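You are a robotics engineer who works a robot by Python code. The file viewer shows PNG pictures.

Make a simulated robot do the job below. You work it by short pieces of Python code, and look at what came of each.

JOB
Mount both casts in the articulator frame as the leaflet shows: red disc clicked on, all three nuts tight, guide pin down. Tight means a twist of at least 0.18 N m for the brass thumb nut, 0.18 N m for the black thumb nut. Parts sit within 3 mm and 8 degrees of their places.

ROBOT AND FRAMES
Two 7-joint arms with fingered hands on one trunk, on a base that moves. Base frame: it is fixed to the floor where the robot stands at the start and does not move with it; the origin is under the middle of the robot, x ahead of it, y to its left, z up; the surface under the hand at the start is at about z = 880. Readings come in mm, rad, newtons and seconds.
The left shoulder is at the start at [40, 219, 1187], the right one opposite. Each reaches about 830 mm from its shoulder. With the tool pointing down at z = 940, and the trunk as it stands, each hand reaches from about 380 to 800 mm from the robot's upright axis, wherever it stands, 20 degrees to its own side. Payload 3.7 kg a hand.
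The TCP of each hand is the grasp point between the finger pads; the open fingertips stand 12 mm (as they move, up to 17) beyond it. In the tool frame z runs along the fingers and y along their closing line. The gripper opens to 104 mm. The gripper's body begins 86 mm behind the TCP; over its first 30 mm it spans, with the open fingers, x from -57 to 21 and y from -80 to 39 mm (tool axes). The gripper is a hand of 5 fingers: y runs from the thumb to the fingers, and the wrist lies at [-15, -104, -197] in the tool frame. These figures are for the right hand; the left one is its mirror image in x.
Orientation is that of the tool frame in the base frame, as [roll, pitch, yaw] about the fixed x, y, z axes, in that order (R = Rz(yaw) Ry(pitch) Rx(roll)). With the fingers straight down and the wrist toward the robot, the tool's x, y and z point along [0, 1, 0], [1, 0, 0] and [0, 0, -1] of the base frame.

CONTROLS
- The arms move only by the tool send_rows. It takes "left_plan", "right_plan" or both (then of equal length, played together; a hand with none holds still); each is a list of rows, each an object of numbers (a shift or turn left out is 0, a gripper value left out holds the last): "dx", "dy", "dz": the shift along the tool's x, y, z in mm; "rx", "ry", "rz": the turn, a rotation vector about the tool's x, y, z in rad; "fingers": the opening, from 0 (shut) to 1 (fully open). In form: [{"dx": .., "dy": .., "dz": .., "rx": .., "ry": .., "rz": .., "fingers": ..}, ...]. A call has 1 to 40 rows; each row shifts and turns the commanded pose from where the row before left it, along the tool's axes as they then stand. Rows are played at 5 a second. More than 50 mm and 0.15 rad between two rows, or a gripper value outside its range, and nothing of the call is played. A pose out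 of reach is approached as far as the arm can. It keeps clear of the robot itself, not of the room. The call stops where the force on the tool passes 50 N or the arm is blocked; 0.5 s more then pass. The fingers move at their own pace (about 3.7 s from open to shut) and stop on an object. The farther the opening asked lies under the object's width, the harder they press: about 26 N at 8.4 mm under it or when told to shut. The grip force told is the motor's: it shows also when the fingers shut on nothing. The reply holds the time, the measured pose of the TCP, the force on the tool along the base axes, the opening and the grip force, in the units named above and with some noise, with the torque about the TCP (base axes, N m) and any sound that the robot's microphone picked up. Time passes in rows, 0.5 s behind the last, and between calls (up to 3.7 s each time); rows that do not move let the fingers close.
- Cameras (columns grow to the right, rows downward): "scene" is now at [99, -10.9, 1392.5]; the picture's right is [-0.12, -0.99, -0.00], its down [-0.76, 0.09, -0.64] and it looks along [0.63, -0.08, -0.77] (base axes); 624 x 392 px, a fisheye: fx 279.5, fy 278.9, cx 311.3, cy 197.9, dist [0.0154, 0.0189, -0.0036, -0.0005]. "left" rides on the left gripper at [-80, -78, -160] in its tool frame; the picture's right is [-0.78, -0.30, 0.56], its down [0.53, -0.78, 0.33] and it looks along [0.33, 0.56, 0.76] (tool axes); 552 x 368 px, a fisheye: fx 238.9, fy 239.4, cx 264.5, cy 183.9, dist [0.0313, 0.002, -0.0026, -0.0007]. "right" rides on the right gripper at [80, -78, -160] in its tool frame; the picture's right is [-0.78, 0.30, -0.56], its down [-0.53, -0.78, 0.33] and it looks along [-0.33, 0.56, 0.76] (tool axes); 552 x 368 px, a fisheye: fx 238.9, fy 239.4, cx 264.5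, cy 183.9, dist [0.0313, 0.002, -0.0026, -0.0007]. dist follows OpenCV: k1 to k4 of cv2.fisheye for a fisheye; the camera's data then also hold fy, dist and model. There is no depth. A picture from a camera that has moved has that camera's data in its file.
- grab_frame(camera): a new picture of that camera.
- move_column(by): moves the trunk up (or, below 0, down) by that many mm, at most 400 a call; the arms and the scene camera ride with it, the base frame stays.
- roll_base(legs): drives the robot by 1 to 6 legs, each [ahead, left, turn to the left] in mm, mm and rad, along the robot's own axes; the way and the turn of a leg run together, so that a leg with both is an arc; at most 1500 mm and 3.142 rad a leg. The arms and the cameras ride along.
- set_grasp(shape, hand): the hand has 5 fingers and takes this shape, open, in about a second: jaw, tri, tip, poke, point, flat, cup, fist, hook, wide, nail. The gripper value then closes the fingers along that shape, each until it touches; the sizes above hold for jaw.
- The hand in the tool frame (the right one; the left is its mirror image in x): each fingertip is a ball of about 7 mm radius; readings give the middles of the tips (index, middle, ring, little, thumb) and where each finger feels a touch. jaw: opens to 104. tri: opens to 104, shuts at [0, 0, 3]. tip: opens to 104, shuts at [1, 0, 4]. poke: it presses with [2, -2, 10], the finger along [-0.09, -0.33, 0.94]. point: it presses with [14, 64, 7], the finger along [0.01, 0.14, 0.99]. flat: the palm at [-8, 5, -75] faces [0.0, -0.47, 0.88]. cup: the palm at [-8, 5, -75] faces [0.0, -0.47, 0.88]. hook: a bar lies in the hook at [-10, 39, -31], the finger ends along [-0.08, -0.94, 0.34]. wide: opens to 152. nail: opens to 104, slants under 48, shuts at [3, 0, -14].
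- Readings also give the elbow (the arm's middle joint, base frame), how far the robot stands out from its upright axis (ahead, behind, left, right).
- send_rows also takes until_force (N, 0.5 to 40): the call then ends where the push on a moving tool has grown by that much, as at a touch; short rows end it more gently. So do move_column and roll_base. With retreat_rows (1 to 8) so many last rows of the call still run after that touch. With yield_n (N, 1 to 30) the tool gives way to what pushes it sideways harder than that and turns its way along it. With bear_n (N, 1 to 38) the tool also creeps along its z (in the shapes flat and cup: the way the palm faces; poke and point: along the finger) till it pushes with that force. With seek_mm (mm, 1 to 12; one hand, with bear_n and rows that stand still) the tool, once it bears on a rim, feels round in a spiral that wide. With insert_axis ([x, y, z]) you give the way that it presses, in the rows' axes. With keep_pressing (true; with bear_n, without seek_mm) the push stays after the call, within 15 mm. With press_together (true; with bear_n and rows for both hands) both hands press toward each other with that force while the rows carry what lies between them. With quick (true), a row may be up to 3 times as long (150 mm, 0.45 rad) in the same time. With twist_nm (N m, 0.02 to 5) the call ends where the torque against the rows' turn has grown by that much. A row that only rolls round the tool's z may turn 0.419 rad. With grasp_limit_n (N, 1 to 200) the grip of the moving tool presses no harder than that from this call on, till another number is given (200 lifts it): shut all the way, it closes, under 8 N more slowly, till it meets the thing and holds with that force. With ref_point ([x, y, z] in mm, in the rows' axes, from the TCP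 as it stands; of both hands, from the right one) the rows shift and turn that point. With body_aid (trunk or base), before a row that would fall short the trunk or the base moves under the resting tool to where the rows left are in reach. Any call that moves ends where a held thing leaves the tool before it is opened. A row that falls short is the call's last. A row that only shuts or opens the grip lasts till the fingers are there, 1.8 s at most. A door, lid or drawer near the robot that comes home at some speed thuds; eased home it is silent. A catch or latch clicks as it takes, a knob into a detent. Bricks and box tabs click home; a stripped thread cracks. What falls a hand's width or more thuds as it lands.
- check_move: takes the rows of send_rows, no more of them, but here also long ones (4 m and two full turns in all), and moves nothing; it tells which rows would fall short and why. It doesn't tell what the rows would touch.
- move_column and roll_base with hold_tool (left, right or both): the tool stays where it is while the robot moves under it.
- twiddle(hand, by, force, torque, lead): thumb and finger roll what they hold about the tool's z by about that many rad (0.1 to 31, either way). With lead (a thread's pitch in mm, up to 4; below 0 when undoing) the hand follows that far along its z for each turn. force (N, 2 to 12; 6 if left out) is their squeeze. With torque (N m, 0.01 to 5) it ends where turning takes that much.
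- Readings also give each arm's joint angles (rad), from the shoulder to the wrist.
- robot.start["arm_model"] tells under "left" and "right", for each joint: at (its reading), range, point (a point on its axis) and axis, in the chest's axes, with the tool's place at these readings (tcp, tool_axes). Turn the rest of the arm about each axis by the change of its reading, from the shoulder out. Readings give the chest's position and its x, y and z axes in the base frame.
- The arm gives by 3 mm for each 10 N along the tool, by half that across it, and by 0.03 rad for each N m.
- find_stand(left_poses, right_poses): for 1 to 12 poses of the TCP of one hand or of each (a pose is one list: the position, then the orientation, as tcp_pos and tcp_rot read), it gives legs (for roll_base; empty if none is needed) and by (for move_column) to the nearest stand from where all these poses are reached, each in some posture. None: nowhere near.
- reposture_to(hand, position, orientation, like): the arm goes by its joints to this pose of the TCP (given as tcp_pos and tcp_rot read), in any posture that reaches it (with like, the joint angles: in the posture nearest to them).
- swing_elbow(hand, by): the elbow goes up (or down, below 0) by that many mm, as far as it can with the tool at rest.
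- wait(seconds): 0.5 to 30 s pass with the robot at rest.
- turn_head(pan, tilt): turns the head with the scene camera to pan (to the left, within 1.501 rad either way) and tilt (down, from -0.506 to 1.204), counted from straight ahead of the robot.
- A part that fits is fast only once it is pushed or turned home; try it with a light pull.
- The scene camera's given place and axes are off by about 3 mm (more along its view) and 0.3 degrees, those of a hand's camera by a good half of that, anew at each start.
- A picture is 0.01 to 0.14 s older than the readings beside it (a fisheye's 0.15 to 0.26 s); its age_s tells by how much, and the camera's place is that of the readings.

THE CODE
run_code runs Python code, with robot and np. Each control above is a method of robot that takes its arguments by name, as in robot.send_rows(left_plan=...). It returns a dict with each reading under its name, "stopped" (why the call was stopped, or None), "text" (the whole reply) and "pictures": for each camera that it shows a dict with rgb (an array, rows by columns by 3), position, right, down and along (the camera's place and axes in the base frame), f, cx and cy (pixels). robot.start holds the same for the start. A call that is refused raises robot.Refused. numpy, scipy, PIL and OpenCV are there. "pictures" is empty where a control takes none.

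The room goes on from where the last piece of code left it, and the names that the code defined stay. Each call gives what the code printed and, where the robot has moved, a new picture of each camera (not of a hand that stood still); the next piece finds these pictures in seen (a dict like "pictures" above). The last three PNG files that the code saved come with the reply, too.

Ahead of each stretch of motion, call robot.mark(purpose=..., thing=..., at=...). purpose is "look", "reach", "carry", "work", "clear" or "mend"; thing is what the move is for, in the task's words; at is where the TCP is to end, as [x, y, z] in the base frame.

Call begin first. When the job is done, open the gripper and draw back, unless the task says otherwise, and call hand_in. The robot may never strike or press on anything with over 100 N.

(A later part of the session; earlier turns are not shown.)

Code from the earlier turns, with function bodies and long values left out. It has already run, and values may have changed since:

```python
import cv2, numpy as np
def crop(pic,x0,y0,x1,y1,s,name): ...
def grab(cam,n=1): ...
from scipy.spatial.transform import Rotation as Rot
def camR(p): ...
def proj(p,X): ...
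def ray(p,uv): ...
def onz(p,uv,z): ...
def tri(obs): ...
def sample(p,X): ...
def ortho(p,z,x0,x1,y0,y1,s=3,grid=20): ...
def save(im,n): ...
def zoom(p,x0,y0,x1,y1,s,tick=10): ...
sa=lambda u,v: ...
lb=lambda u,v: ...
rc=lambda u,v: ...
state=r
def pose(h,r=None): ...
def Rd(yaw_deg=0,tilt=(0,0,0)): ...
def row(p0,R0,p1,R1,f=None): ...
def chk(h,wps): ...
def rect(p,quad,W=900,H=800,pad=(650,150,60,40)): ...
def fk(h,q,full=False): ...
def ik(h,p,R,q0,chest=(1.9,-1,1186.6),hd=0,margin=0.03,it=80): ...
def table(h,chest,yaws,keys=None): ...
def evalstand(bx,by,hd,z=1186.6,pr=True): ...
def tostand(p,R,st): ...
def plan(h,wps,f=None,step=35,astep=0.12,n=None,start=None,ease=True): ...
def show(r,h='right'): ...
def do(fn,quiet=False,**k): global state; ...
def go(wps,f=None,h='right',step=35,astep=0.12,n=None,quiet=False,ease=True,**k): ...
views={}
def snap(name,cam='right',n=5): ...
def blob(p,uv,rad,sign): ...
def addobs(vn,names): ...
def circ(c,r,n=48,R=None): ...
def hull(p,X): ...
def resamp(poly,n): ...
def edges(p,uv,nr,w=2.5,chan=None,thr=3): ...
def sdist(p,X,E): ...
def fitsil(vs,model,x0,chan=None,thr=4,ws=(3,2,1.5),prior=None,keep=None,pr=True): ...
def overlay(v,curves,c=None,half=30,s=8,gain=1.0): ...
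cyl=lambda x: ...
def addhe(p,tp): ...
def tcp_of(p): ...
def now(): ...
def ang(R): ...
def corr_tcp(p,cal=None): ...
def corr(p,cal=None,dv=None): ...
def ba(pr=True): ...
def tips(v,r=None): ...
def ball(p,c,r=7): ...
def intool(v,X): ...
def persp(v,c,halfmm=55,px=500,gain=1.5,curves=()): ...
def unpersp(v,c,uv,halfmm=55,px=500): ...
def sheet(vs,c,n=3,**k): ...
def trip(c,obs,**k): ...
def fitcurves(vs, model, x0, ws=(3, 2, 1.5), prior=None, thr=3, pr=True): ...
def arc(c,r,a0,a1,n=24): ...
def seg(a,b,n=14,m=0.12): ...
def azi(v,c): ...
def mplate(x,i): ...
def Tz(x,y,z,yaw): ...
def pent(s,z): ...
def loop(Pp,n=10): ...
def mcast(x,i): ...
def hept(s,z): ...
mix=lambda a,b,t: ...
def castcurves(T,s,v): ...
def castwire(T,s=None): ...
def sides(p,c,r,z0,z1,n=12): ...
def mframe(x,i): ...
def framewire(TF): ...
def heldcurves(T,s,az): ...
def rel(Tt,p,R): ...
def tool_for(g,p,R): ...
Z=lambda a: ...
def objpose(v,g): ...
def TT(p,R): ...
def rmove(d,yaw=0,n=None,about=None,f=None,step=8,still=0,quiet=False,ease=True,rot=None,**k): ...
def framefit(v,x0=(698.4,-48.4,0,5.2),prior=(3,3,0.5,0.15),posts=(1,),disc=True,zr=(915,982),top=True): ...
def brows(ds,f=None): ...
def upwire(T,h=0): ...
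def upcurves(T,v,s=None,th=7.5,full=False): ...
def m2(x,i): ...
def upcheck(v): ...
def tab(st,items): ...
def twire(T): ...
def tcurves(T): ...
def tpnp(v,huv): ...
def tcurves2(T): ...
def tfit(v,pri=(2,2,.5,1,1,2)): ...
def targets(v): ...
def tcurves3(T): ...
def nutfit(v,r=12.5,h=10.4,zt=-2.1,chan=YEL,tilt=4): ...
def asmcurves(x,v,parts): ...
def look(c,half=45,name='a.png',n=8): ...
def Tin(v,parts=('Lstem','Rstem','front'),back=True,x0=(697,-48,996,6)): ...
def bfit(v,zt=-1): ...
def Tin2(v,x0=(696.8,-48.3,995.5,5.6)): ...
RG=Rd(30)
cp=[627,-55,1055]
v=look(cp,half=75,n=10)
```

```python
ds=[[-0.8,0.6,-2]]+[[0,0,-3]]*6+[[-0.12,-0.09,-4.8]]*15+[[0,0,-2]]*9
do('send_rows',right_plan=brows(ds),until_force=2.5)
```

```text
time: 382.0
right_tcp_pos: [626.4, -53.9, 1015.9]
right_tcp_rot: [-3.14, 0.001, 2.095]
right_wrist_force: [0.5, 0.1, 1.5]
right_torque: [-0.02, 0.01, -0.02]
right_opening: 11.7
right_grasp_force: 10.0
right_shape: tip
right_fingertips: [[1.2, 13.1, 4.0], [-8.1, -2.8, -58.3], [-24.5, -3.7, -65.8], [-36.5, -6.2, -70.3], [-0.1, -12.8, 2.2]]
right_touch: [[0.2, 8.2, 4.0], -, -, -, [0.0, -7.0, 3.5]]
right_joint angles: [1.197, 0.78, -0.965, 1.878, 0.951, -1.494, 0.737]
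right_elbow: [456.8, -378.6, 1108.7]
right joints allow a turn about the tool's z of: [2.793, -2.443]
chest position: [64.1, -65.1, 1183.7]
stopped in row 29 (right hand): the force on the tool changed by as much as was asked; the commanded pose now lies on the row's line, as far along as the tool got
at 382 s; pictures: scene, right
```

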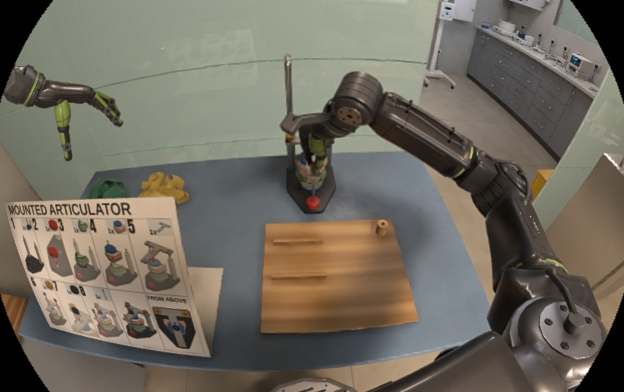

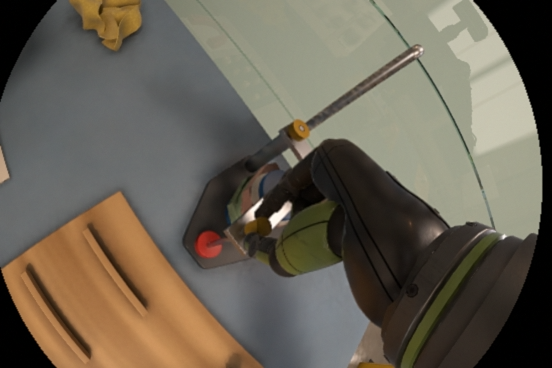

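```python
v=look([627,-55,965],half=75,n=10)
```

```text
at 382 s; pictures: a.png
```

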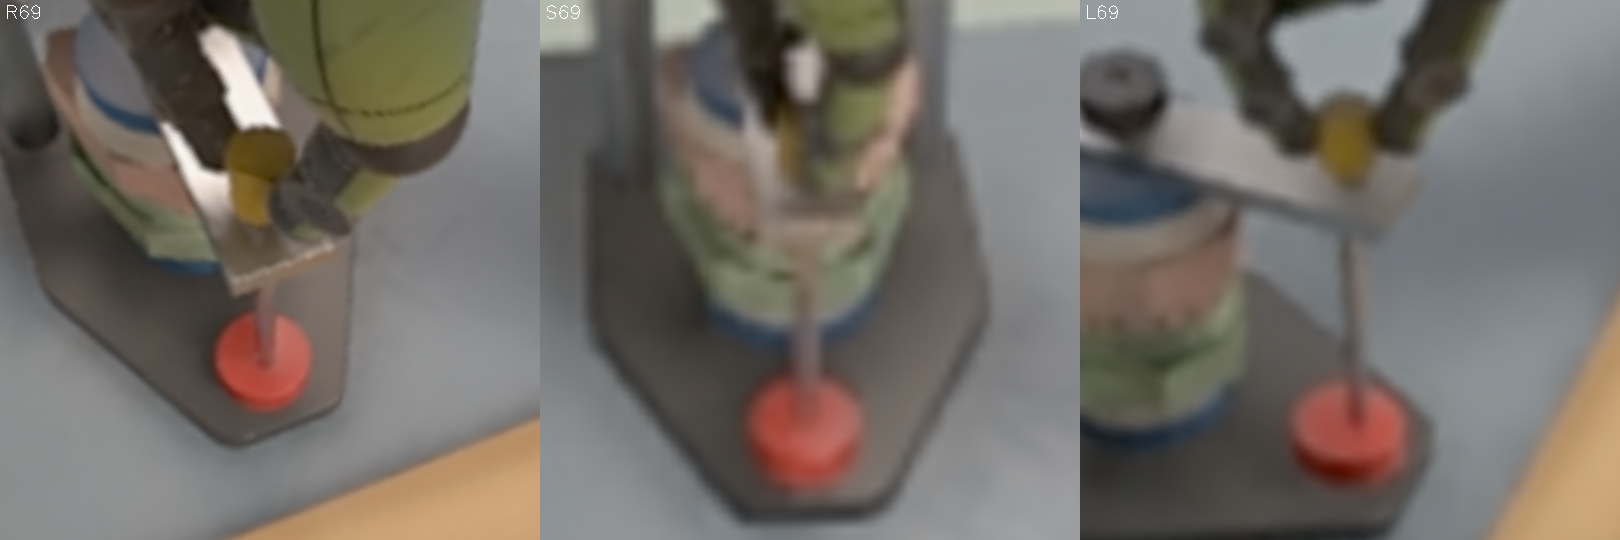

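```python
def pinoff(v):
    out=[];A=[];b=[]
    for w in(v,'S'+v[1:],'L'+v[1:]):
        xd=fitsil([w],cyl,[627.5,-54.7,893.8,905.3,15.9],chan=(1,-1.5,0),prior=[5,5,.05,.05,.3],pr=False,ws=(3,2,1.5))
        pc=corr(views[w]);c=np.array([xd[0],xd[1],905.3]);d=c-pc['position'];a=np.cross(d,[0,0,1.]);a/=np.linalg.norm(a)
        t=np.arange(-8,8.01,.1);prof=0
        for dz in np.arange(3,9.1,1):
            uv=proj(pc,c+[0,0,dz]+t[:,None]*a).astype(np.float32);s=cv2.remap(pc['rgbf'],uv[None,:,0],uv[None,:,1],cv2.INTER_CUBIC)[0];prof=prof+s[:,0]-s[:,1]
        base=np.interp(t,[-8,8],[prof[:8].mean(),prof[-8:].mean()]);dp=base-prof;wt=np.clip(dp-0.4*dp.max(),0,None);o=(wt*t).sum()/wt.sum()
        print(w,xd[:2],a[:2],round(o,2));A.append(a[:2]);b.append(o)
        out.append(persp(w,c,25,540,1.3,[c,circ(c,15.9)]))
    print('tip off centre',np.linalg.lstsq(np.array(A),np.array(b),rcond=None)[0]);save(np.hstack(out),'a.png')
pinoff(v)
```

```text
R69 [627.31 -52.72] [-0.27 -0.96] 0.87
S69 [627.06 -53.85] [ 0.01 -1.  ] -0.22
L69 [627.74 -55.73] [-0.87 -0.49] 2.37
tip off centre [-2.81  0.05]
at 382 s; pictures: a.png
```

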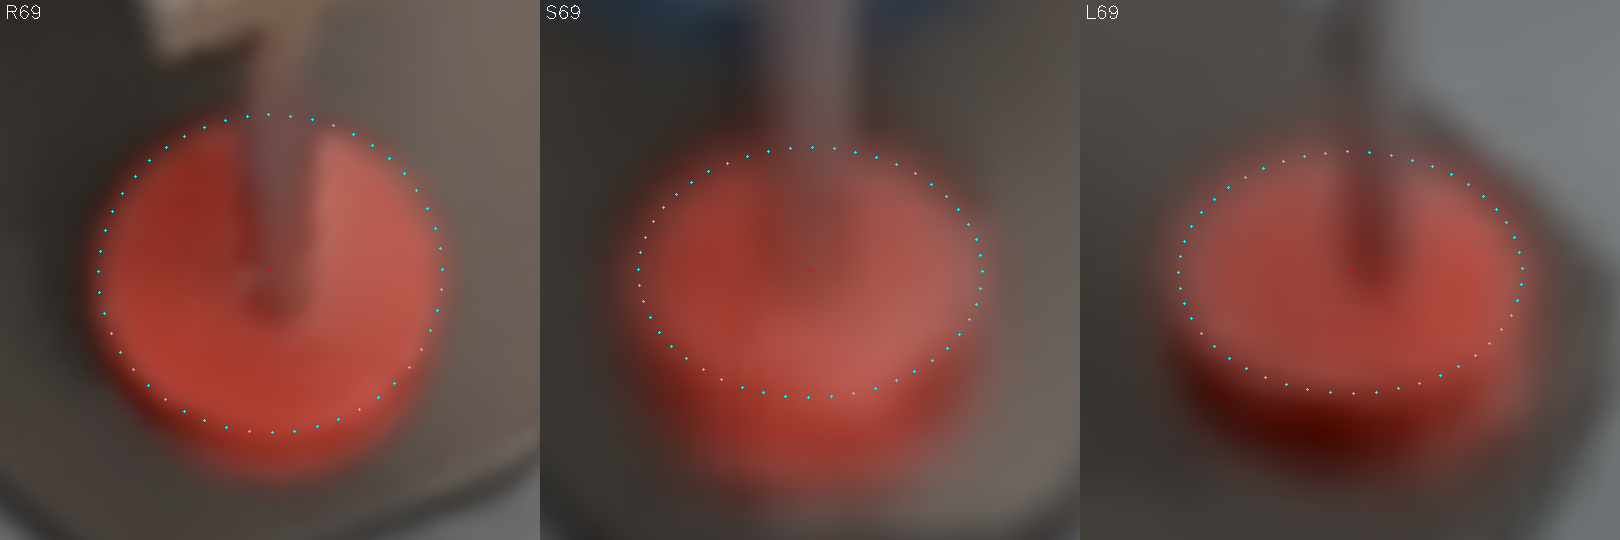

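```python
robot.mark(purpose='work',thing='guide pin',at=[626,-54,1016])
p,R=pose('right')
rmove([0,0,3.5],rot=Rot.from_euler('y',-1.7,degrees=True),about=p-[0,0,20],n=3,still=1,ease=False)
```

```text
time: 383.1
right_tcp_pos: [626.5, -54.8, 1020.5]
right_tcp_rot: [3.116, 0.018, 2.095]
right_wrist_force: [-0.8, 0.0, -0.6]
right_torque: [-0.01, 0.02, 0.01]
right_opening: 11.7
right_grasp_force: 9.9
right_shape: tip
right_fingertips: [[1.2, 13.1, 4.0], [-8.1, -2.8, -58.3], [-24.5, -3.7, -65.8], [-36.5, -6.2, -70.3], [-0.1, -12.8, 2.2]]
right_touch: [[0.1, 9.1, 4.2], -, -, -, [0.6, -7.4, 3.0]]
right_joint angles: [1.196, 0.787, -0.967, 1.904, 0.923, -1.491, 0.747]
right_elbow: [456.5, -383.0, 1111.1]
right joints allow a turn about the tool's z of: [2.618, -3.142]
chest position: [64.0, -65.1, 1183.7]
at 383 s; pictures: scene
```

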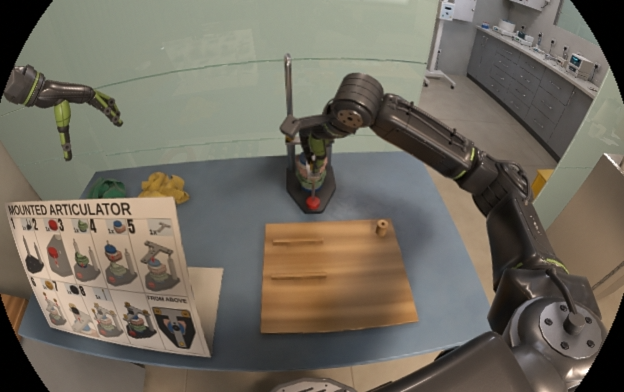

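```python
v=look([627,-55,965],half=75,n=10,name='b.png');pinoff(v)
```

```text
R70 [628.48 -53.88] [-0.26 -0.97] 0.97
S70 [626.58 -53.66] [ 0.01 -1.  ] 0.48
L70 [627.59 -55.8 ] [-0.87 -0.49] 1.12
tip off centre [-1.  -0.6]
at 383 s; pictures: b.png, a.png
```

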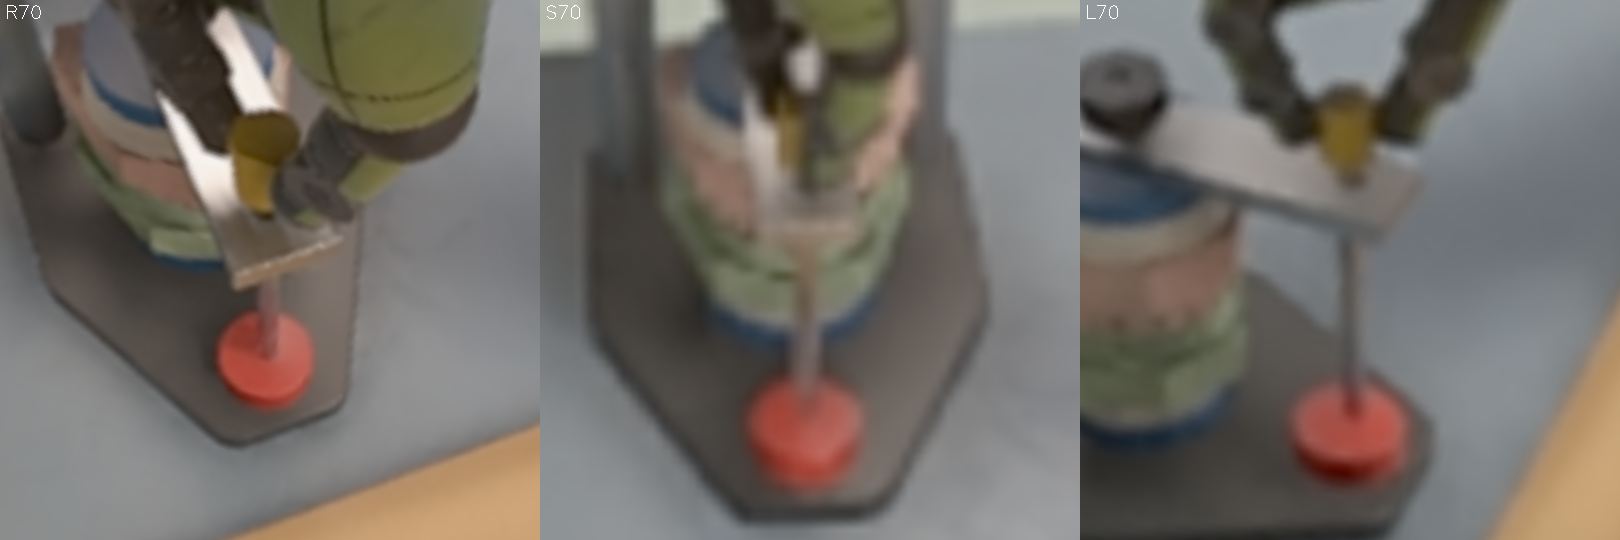

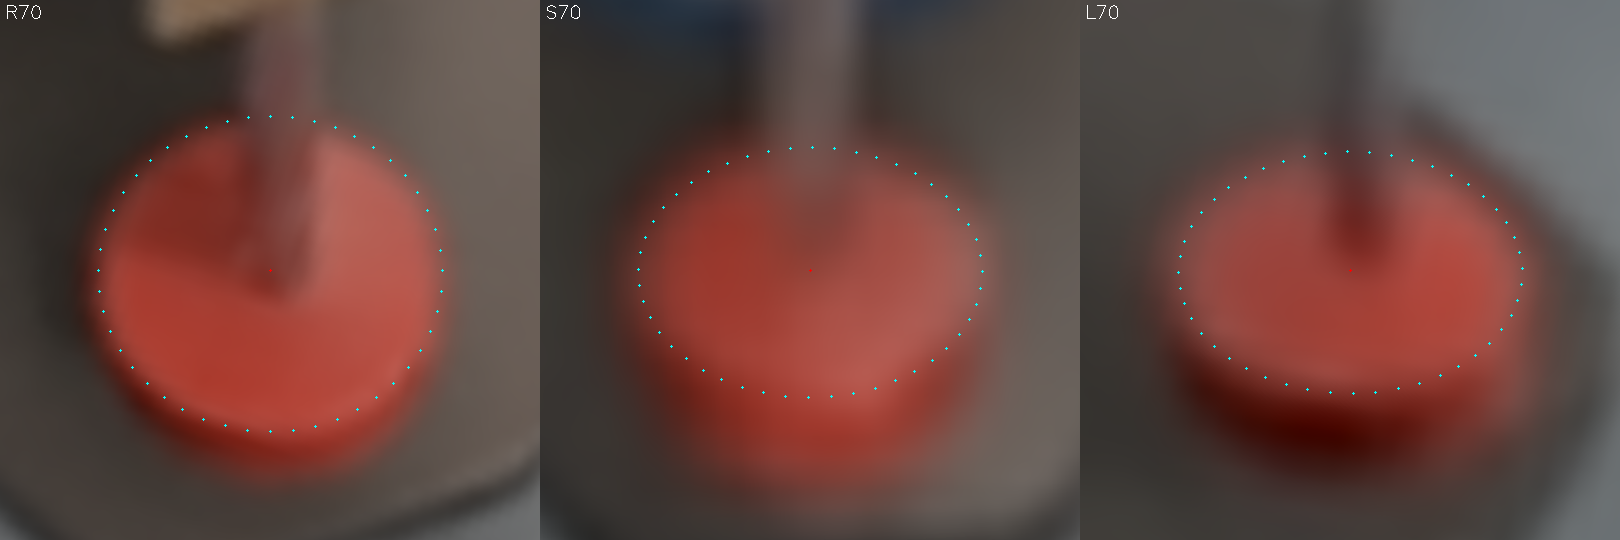

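```python
rows=brows([[0,0,-1.0]]*9);w=pose('right')[1].inv().apply([0.002,-0.006,0]);rows[0].update(rx=float(w[0]),ry=float(w[1]),rz=float(w[2]))
do('send_rows',True,right_plan=rows,until_force=2.5);print(pose('right')[0],state['right_wrist_force'])
robot.mark(purpose='clear',thing='guide pin',at=[530,-170,1130])
do('send_rows',right_plan=[{'fingers':32/104}])
```

```text
STOP stopped in row 7 (right hand): the force on the tool changed by as much as was asked; the commanded pose now lies on the row's line, as far along as the tool got
[ 626.4  -53.8 1016. ] [-0.4, 0.2, 0.8]
time: 386.4
right_tcp_pos: [626.1, -53.9, 1016.6]
right_tcp_rot: [3.115, 0.02, 2.093]
right_wrist_force: [0.3, -0.3, 0.0]
right_mean force: [-0.05, -0.11, 0.46]
right_torque: [0.03, 0.0, 0.0]
right_opening: 32.3
right_grasp_force: 0.1
right_shape: tip
right_fingertips: [[-0.6, 22.8, 4.0], [-9.4, -4.1, -48.6], [-25.0, -6.4, -55.9], [-35.6, -8.6, -63.2], [-0.3, -24.9, 3.0]]
right_joint angles: [1.189, 0.789, -0.969, 1.906, 0.918, -1.485, 0.747]
right_elbow: [459.4, -381.0, 1104.5]
right joints allow a turn about the tool's z of: [2.618, -3.142]
chest position: [64.2, -65.1, 1183.7]
at 386 s; pictures: scene, right
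```

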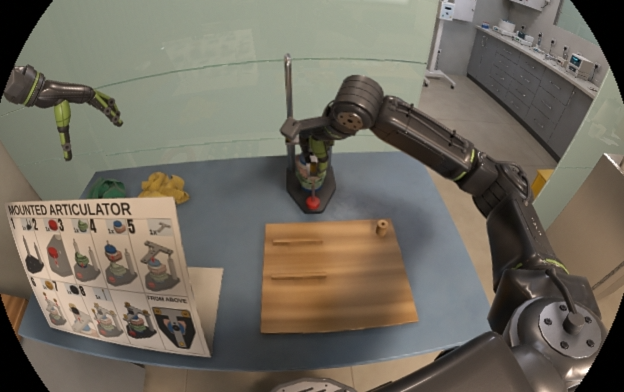

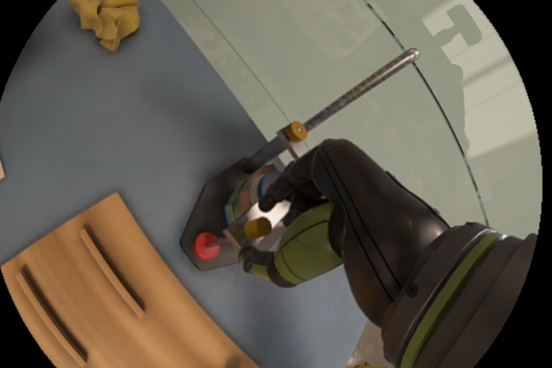

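```python
v=look([627,-55,965],half=75,n=10,name='b.png');pinoff(v)
```

```text
R71 [627.66 -52.71] [-0.26 -0.97] 0.31
S71 [626.34 -53.58] [ 0.01 -1.  ] -0.26
L71 [627.62 -55.37] [-0.87 -0.49] 0.99
tip off centre [-1.25  0.14]
at 386 s; pictures: b.png, a.png
```

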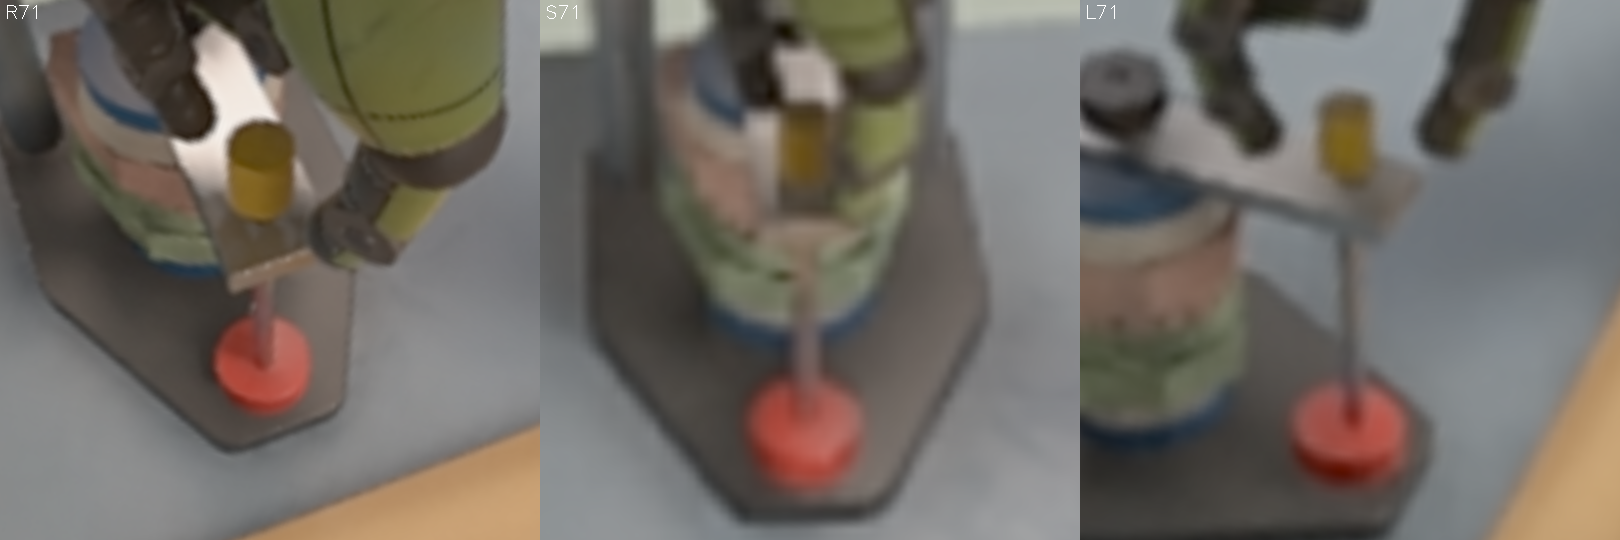

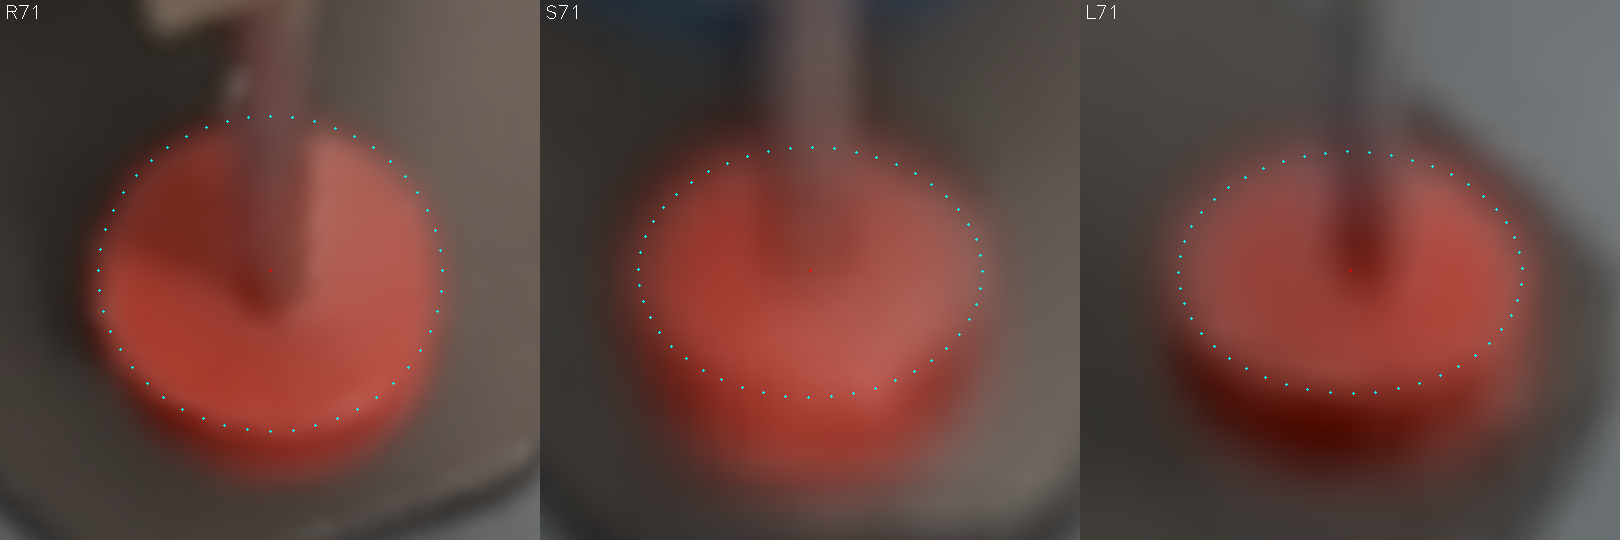

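```python
p,R=pose('right')
robot.mark(purpose='clear',thing='guide pin',at=[550,-190,1100])
do('send_rows',right_plan=plan('right',[(p+[-2,0,42],R),([550,-190,1100],Rd(30))],f=1.0,step=20)+[{}])
```

```text
time: 390.2
right_tcp_pos: [550.8, -190.7, 1098.5]
right_tcp_rot: [3.141, 0.001, 2.094]
right_wrist_force: [-0.1, -0.1, 0.7]
right_torque: [0.02, 0.02, -0.03]
right_opening: 98.0
right_grasp_force: 0.1
right_shape: tip
right_fingertips: [[0.1, 58.2, 2.2], [-8.3, -4.0, -46.1], [-25.0, -6.4, -55.9], [-35.8, -8.0, -61.7], [-0.5, -58.2, 1.3]]
right_joint angles: [1.18, 1.246, -0.674, 2.206, 1.351, -1.571, 0.675]
right_elbow: [380.4, -498.8, 1153.4]
right joints allow a turn about the tool's z of: [2.618, -3.491]
chest position: [63.6, -66.7, 1182.3]
at 390 s; pictures: scene, right
```

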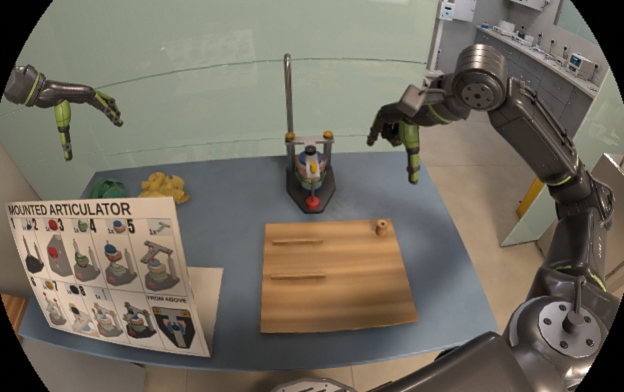

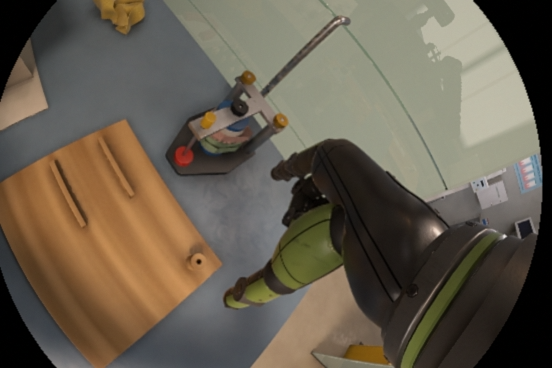

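```python
v=look([690,-49,955],half=105,n=12,name='b.png');pinoff(v)
xF=framefit(v,x0=(697.5,-48,0,5.5),prior=(3,3,1,.5),posts=(-1,),top=False,zr=(915,970))
save(sheet([v],[690,-49,955],n=1,px=1100,halfmm=105,gain=1.5,curves=twire(Tz(xF[0],xF[1],995.6+xF[2],xF[3]))[1:2]+castwire(Tz(xF[0],xF[1],894+xF[2],xF[3]))[::2]+upwire(Tz(xF[0],xF[1],988.2+xF[2],xF[3]))[::3]),'c.png')
```

```text
R72 [627.36 -51.39] [ 0.51 -0.86] -1.25
S72 [627.1  -53.88] [ 0.01 -1.  ] -1.16
L72 [629.26 -52.34] [-0.87 -0.49] 0.8
tip off centre [-1.3   0.92]
fit [697.07 -44.57   0.11   5.62] n [56] med [0.14]
at 390 s; pictures: b.png, a.png, c.png
```

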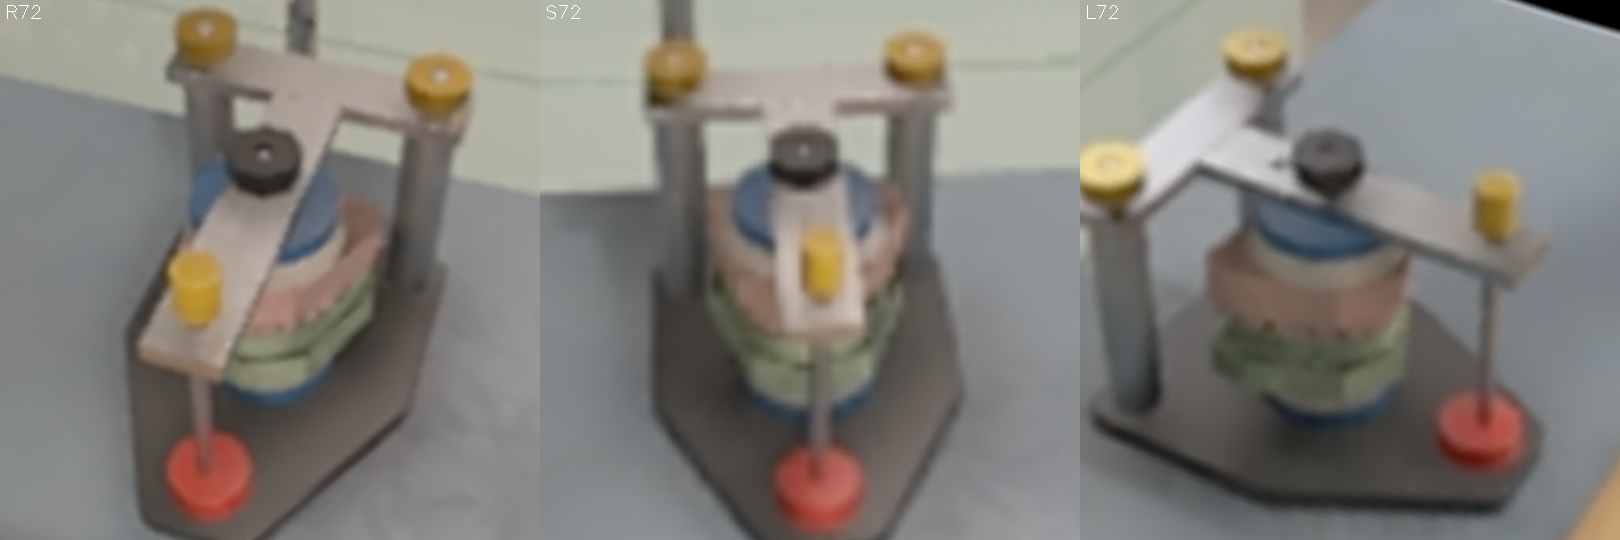

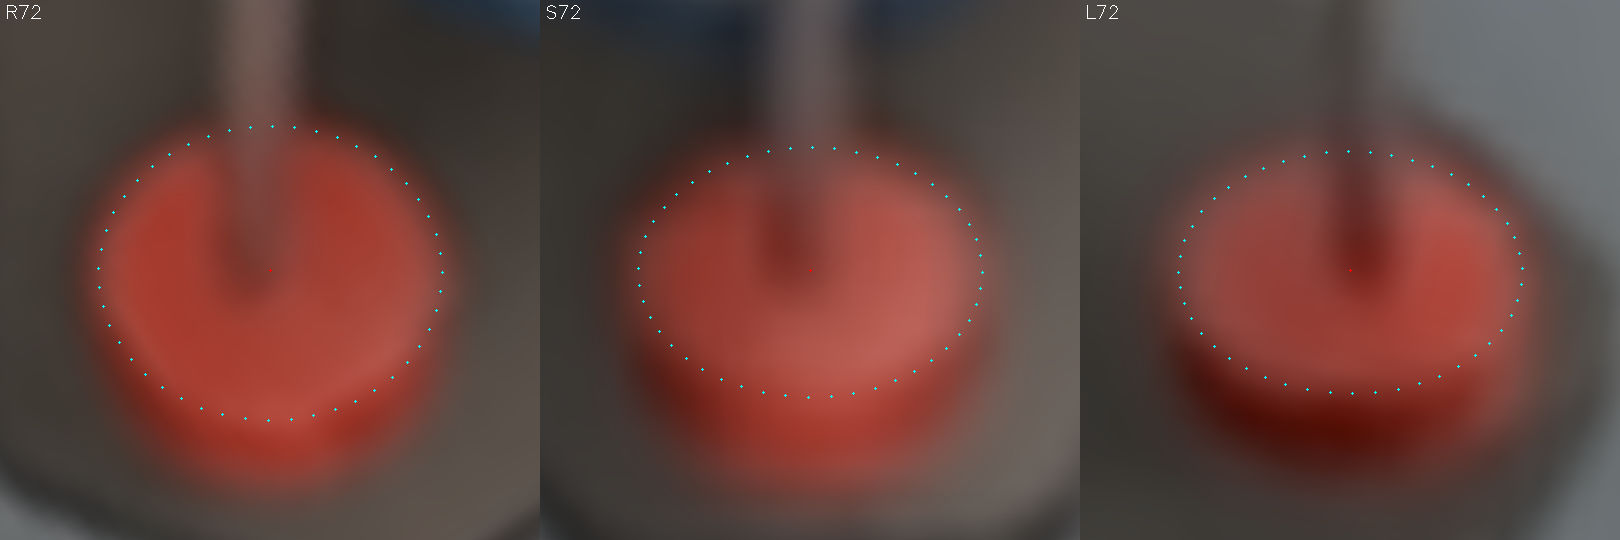

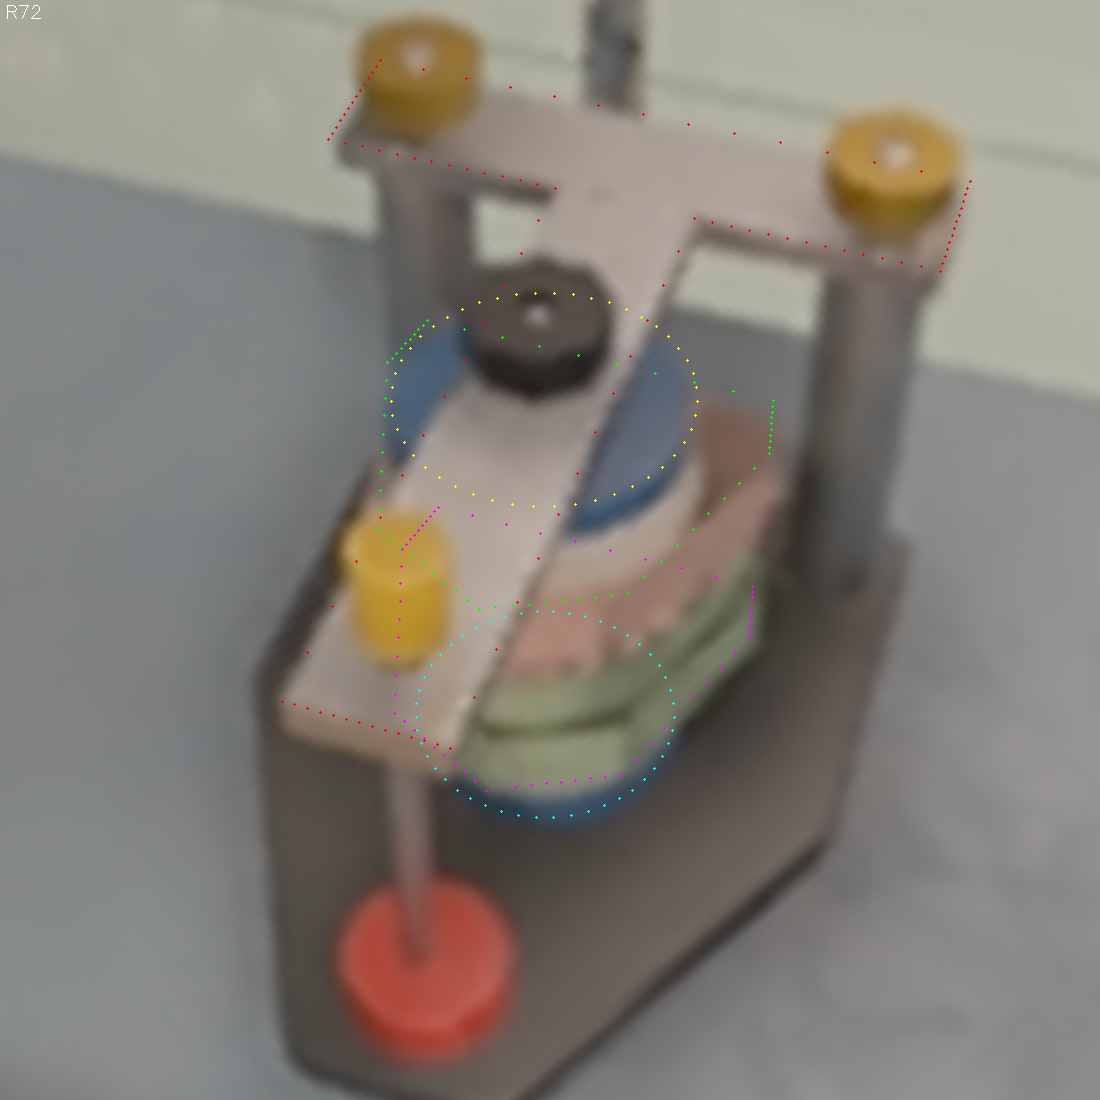

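Request:
hand_in()

```text
Handed in.
```

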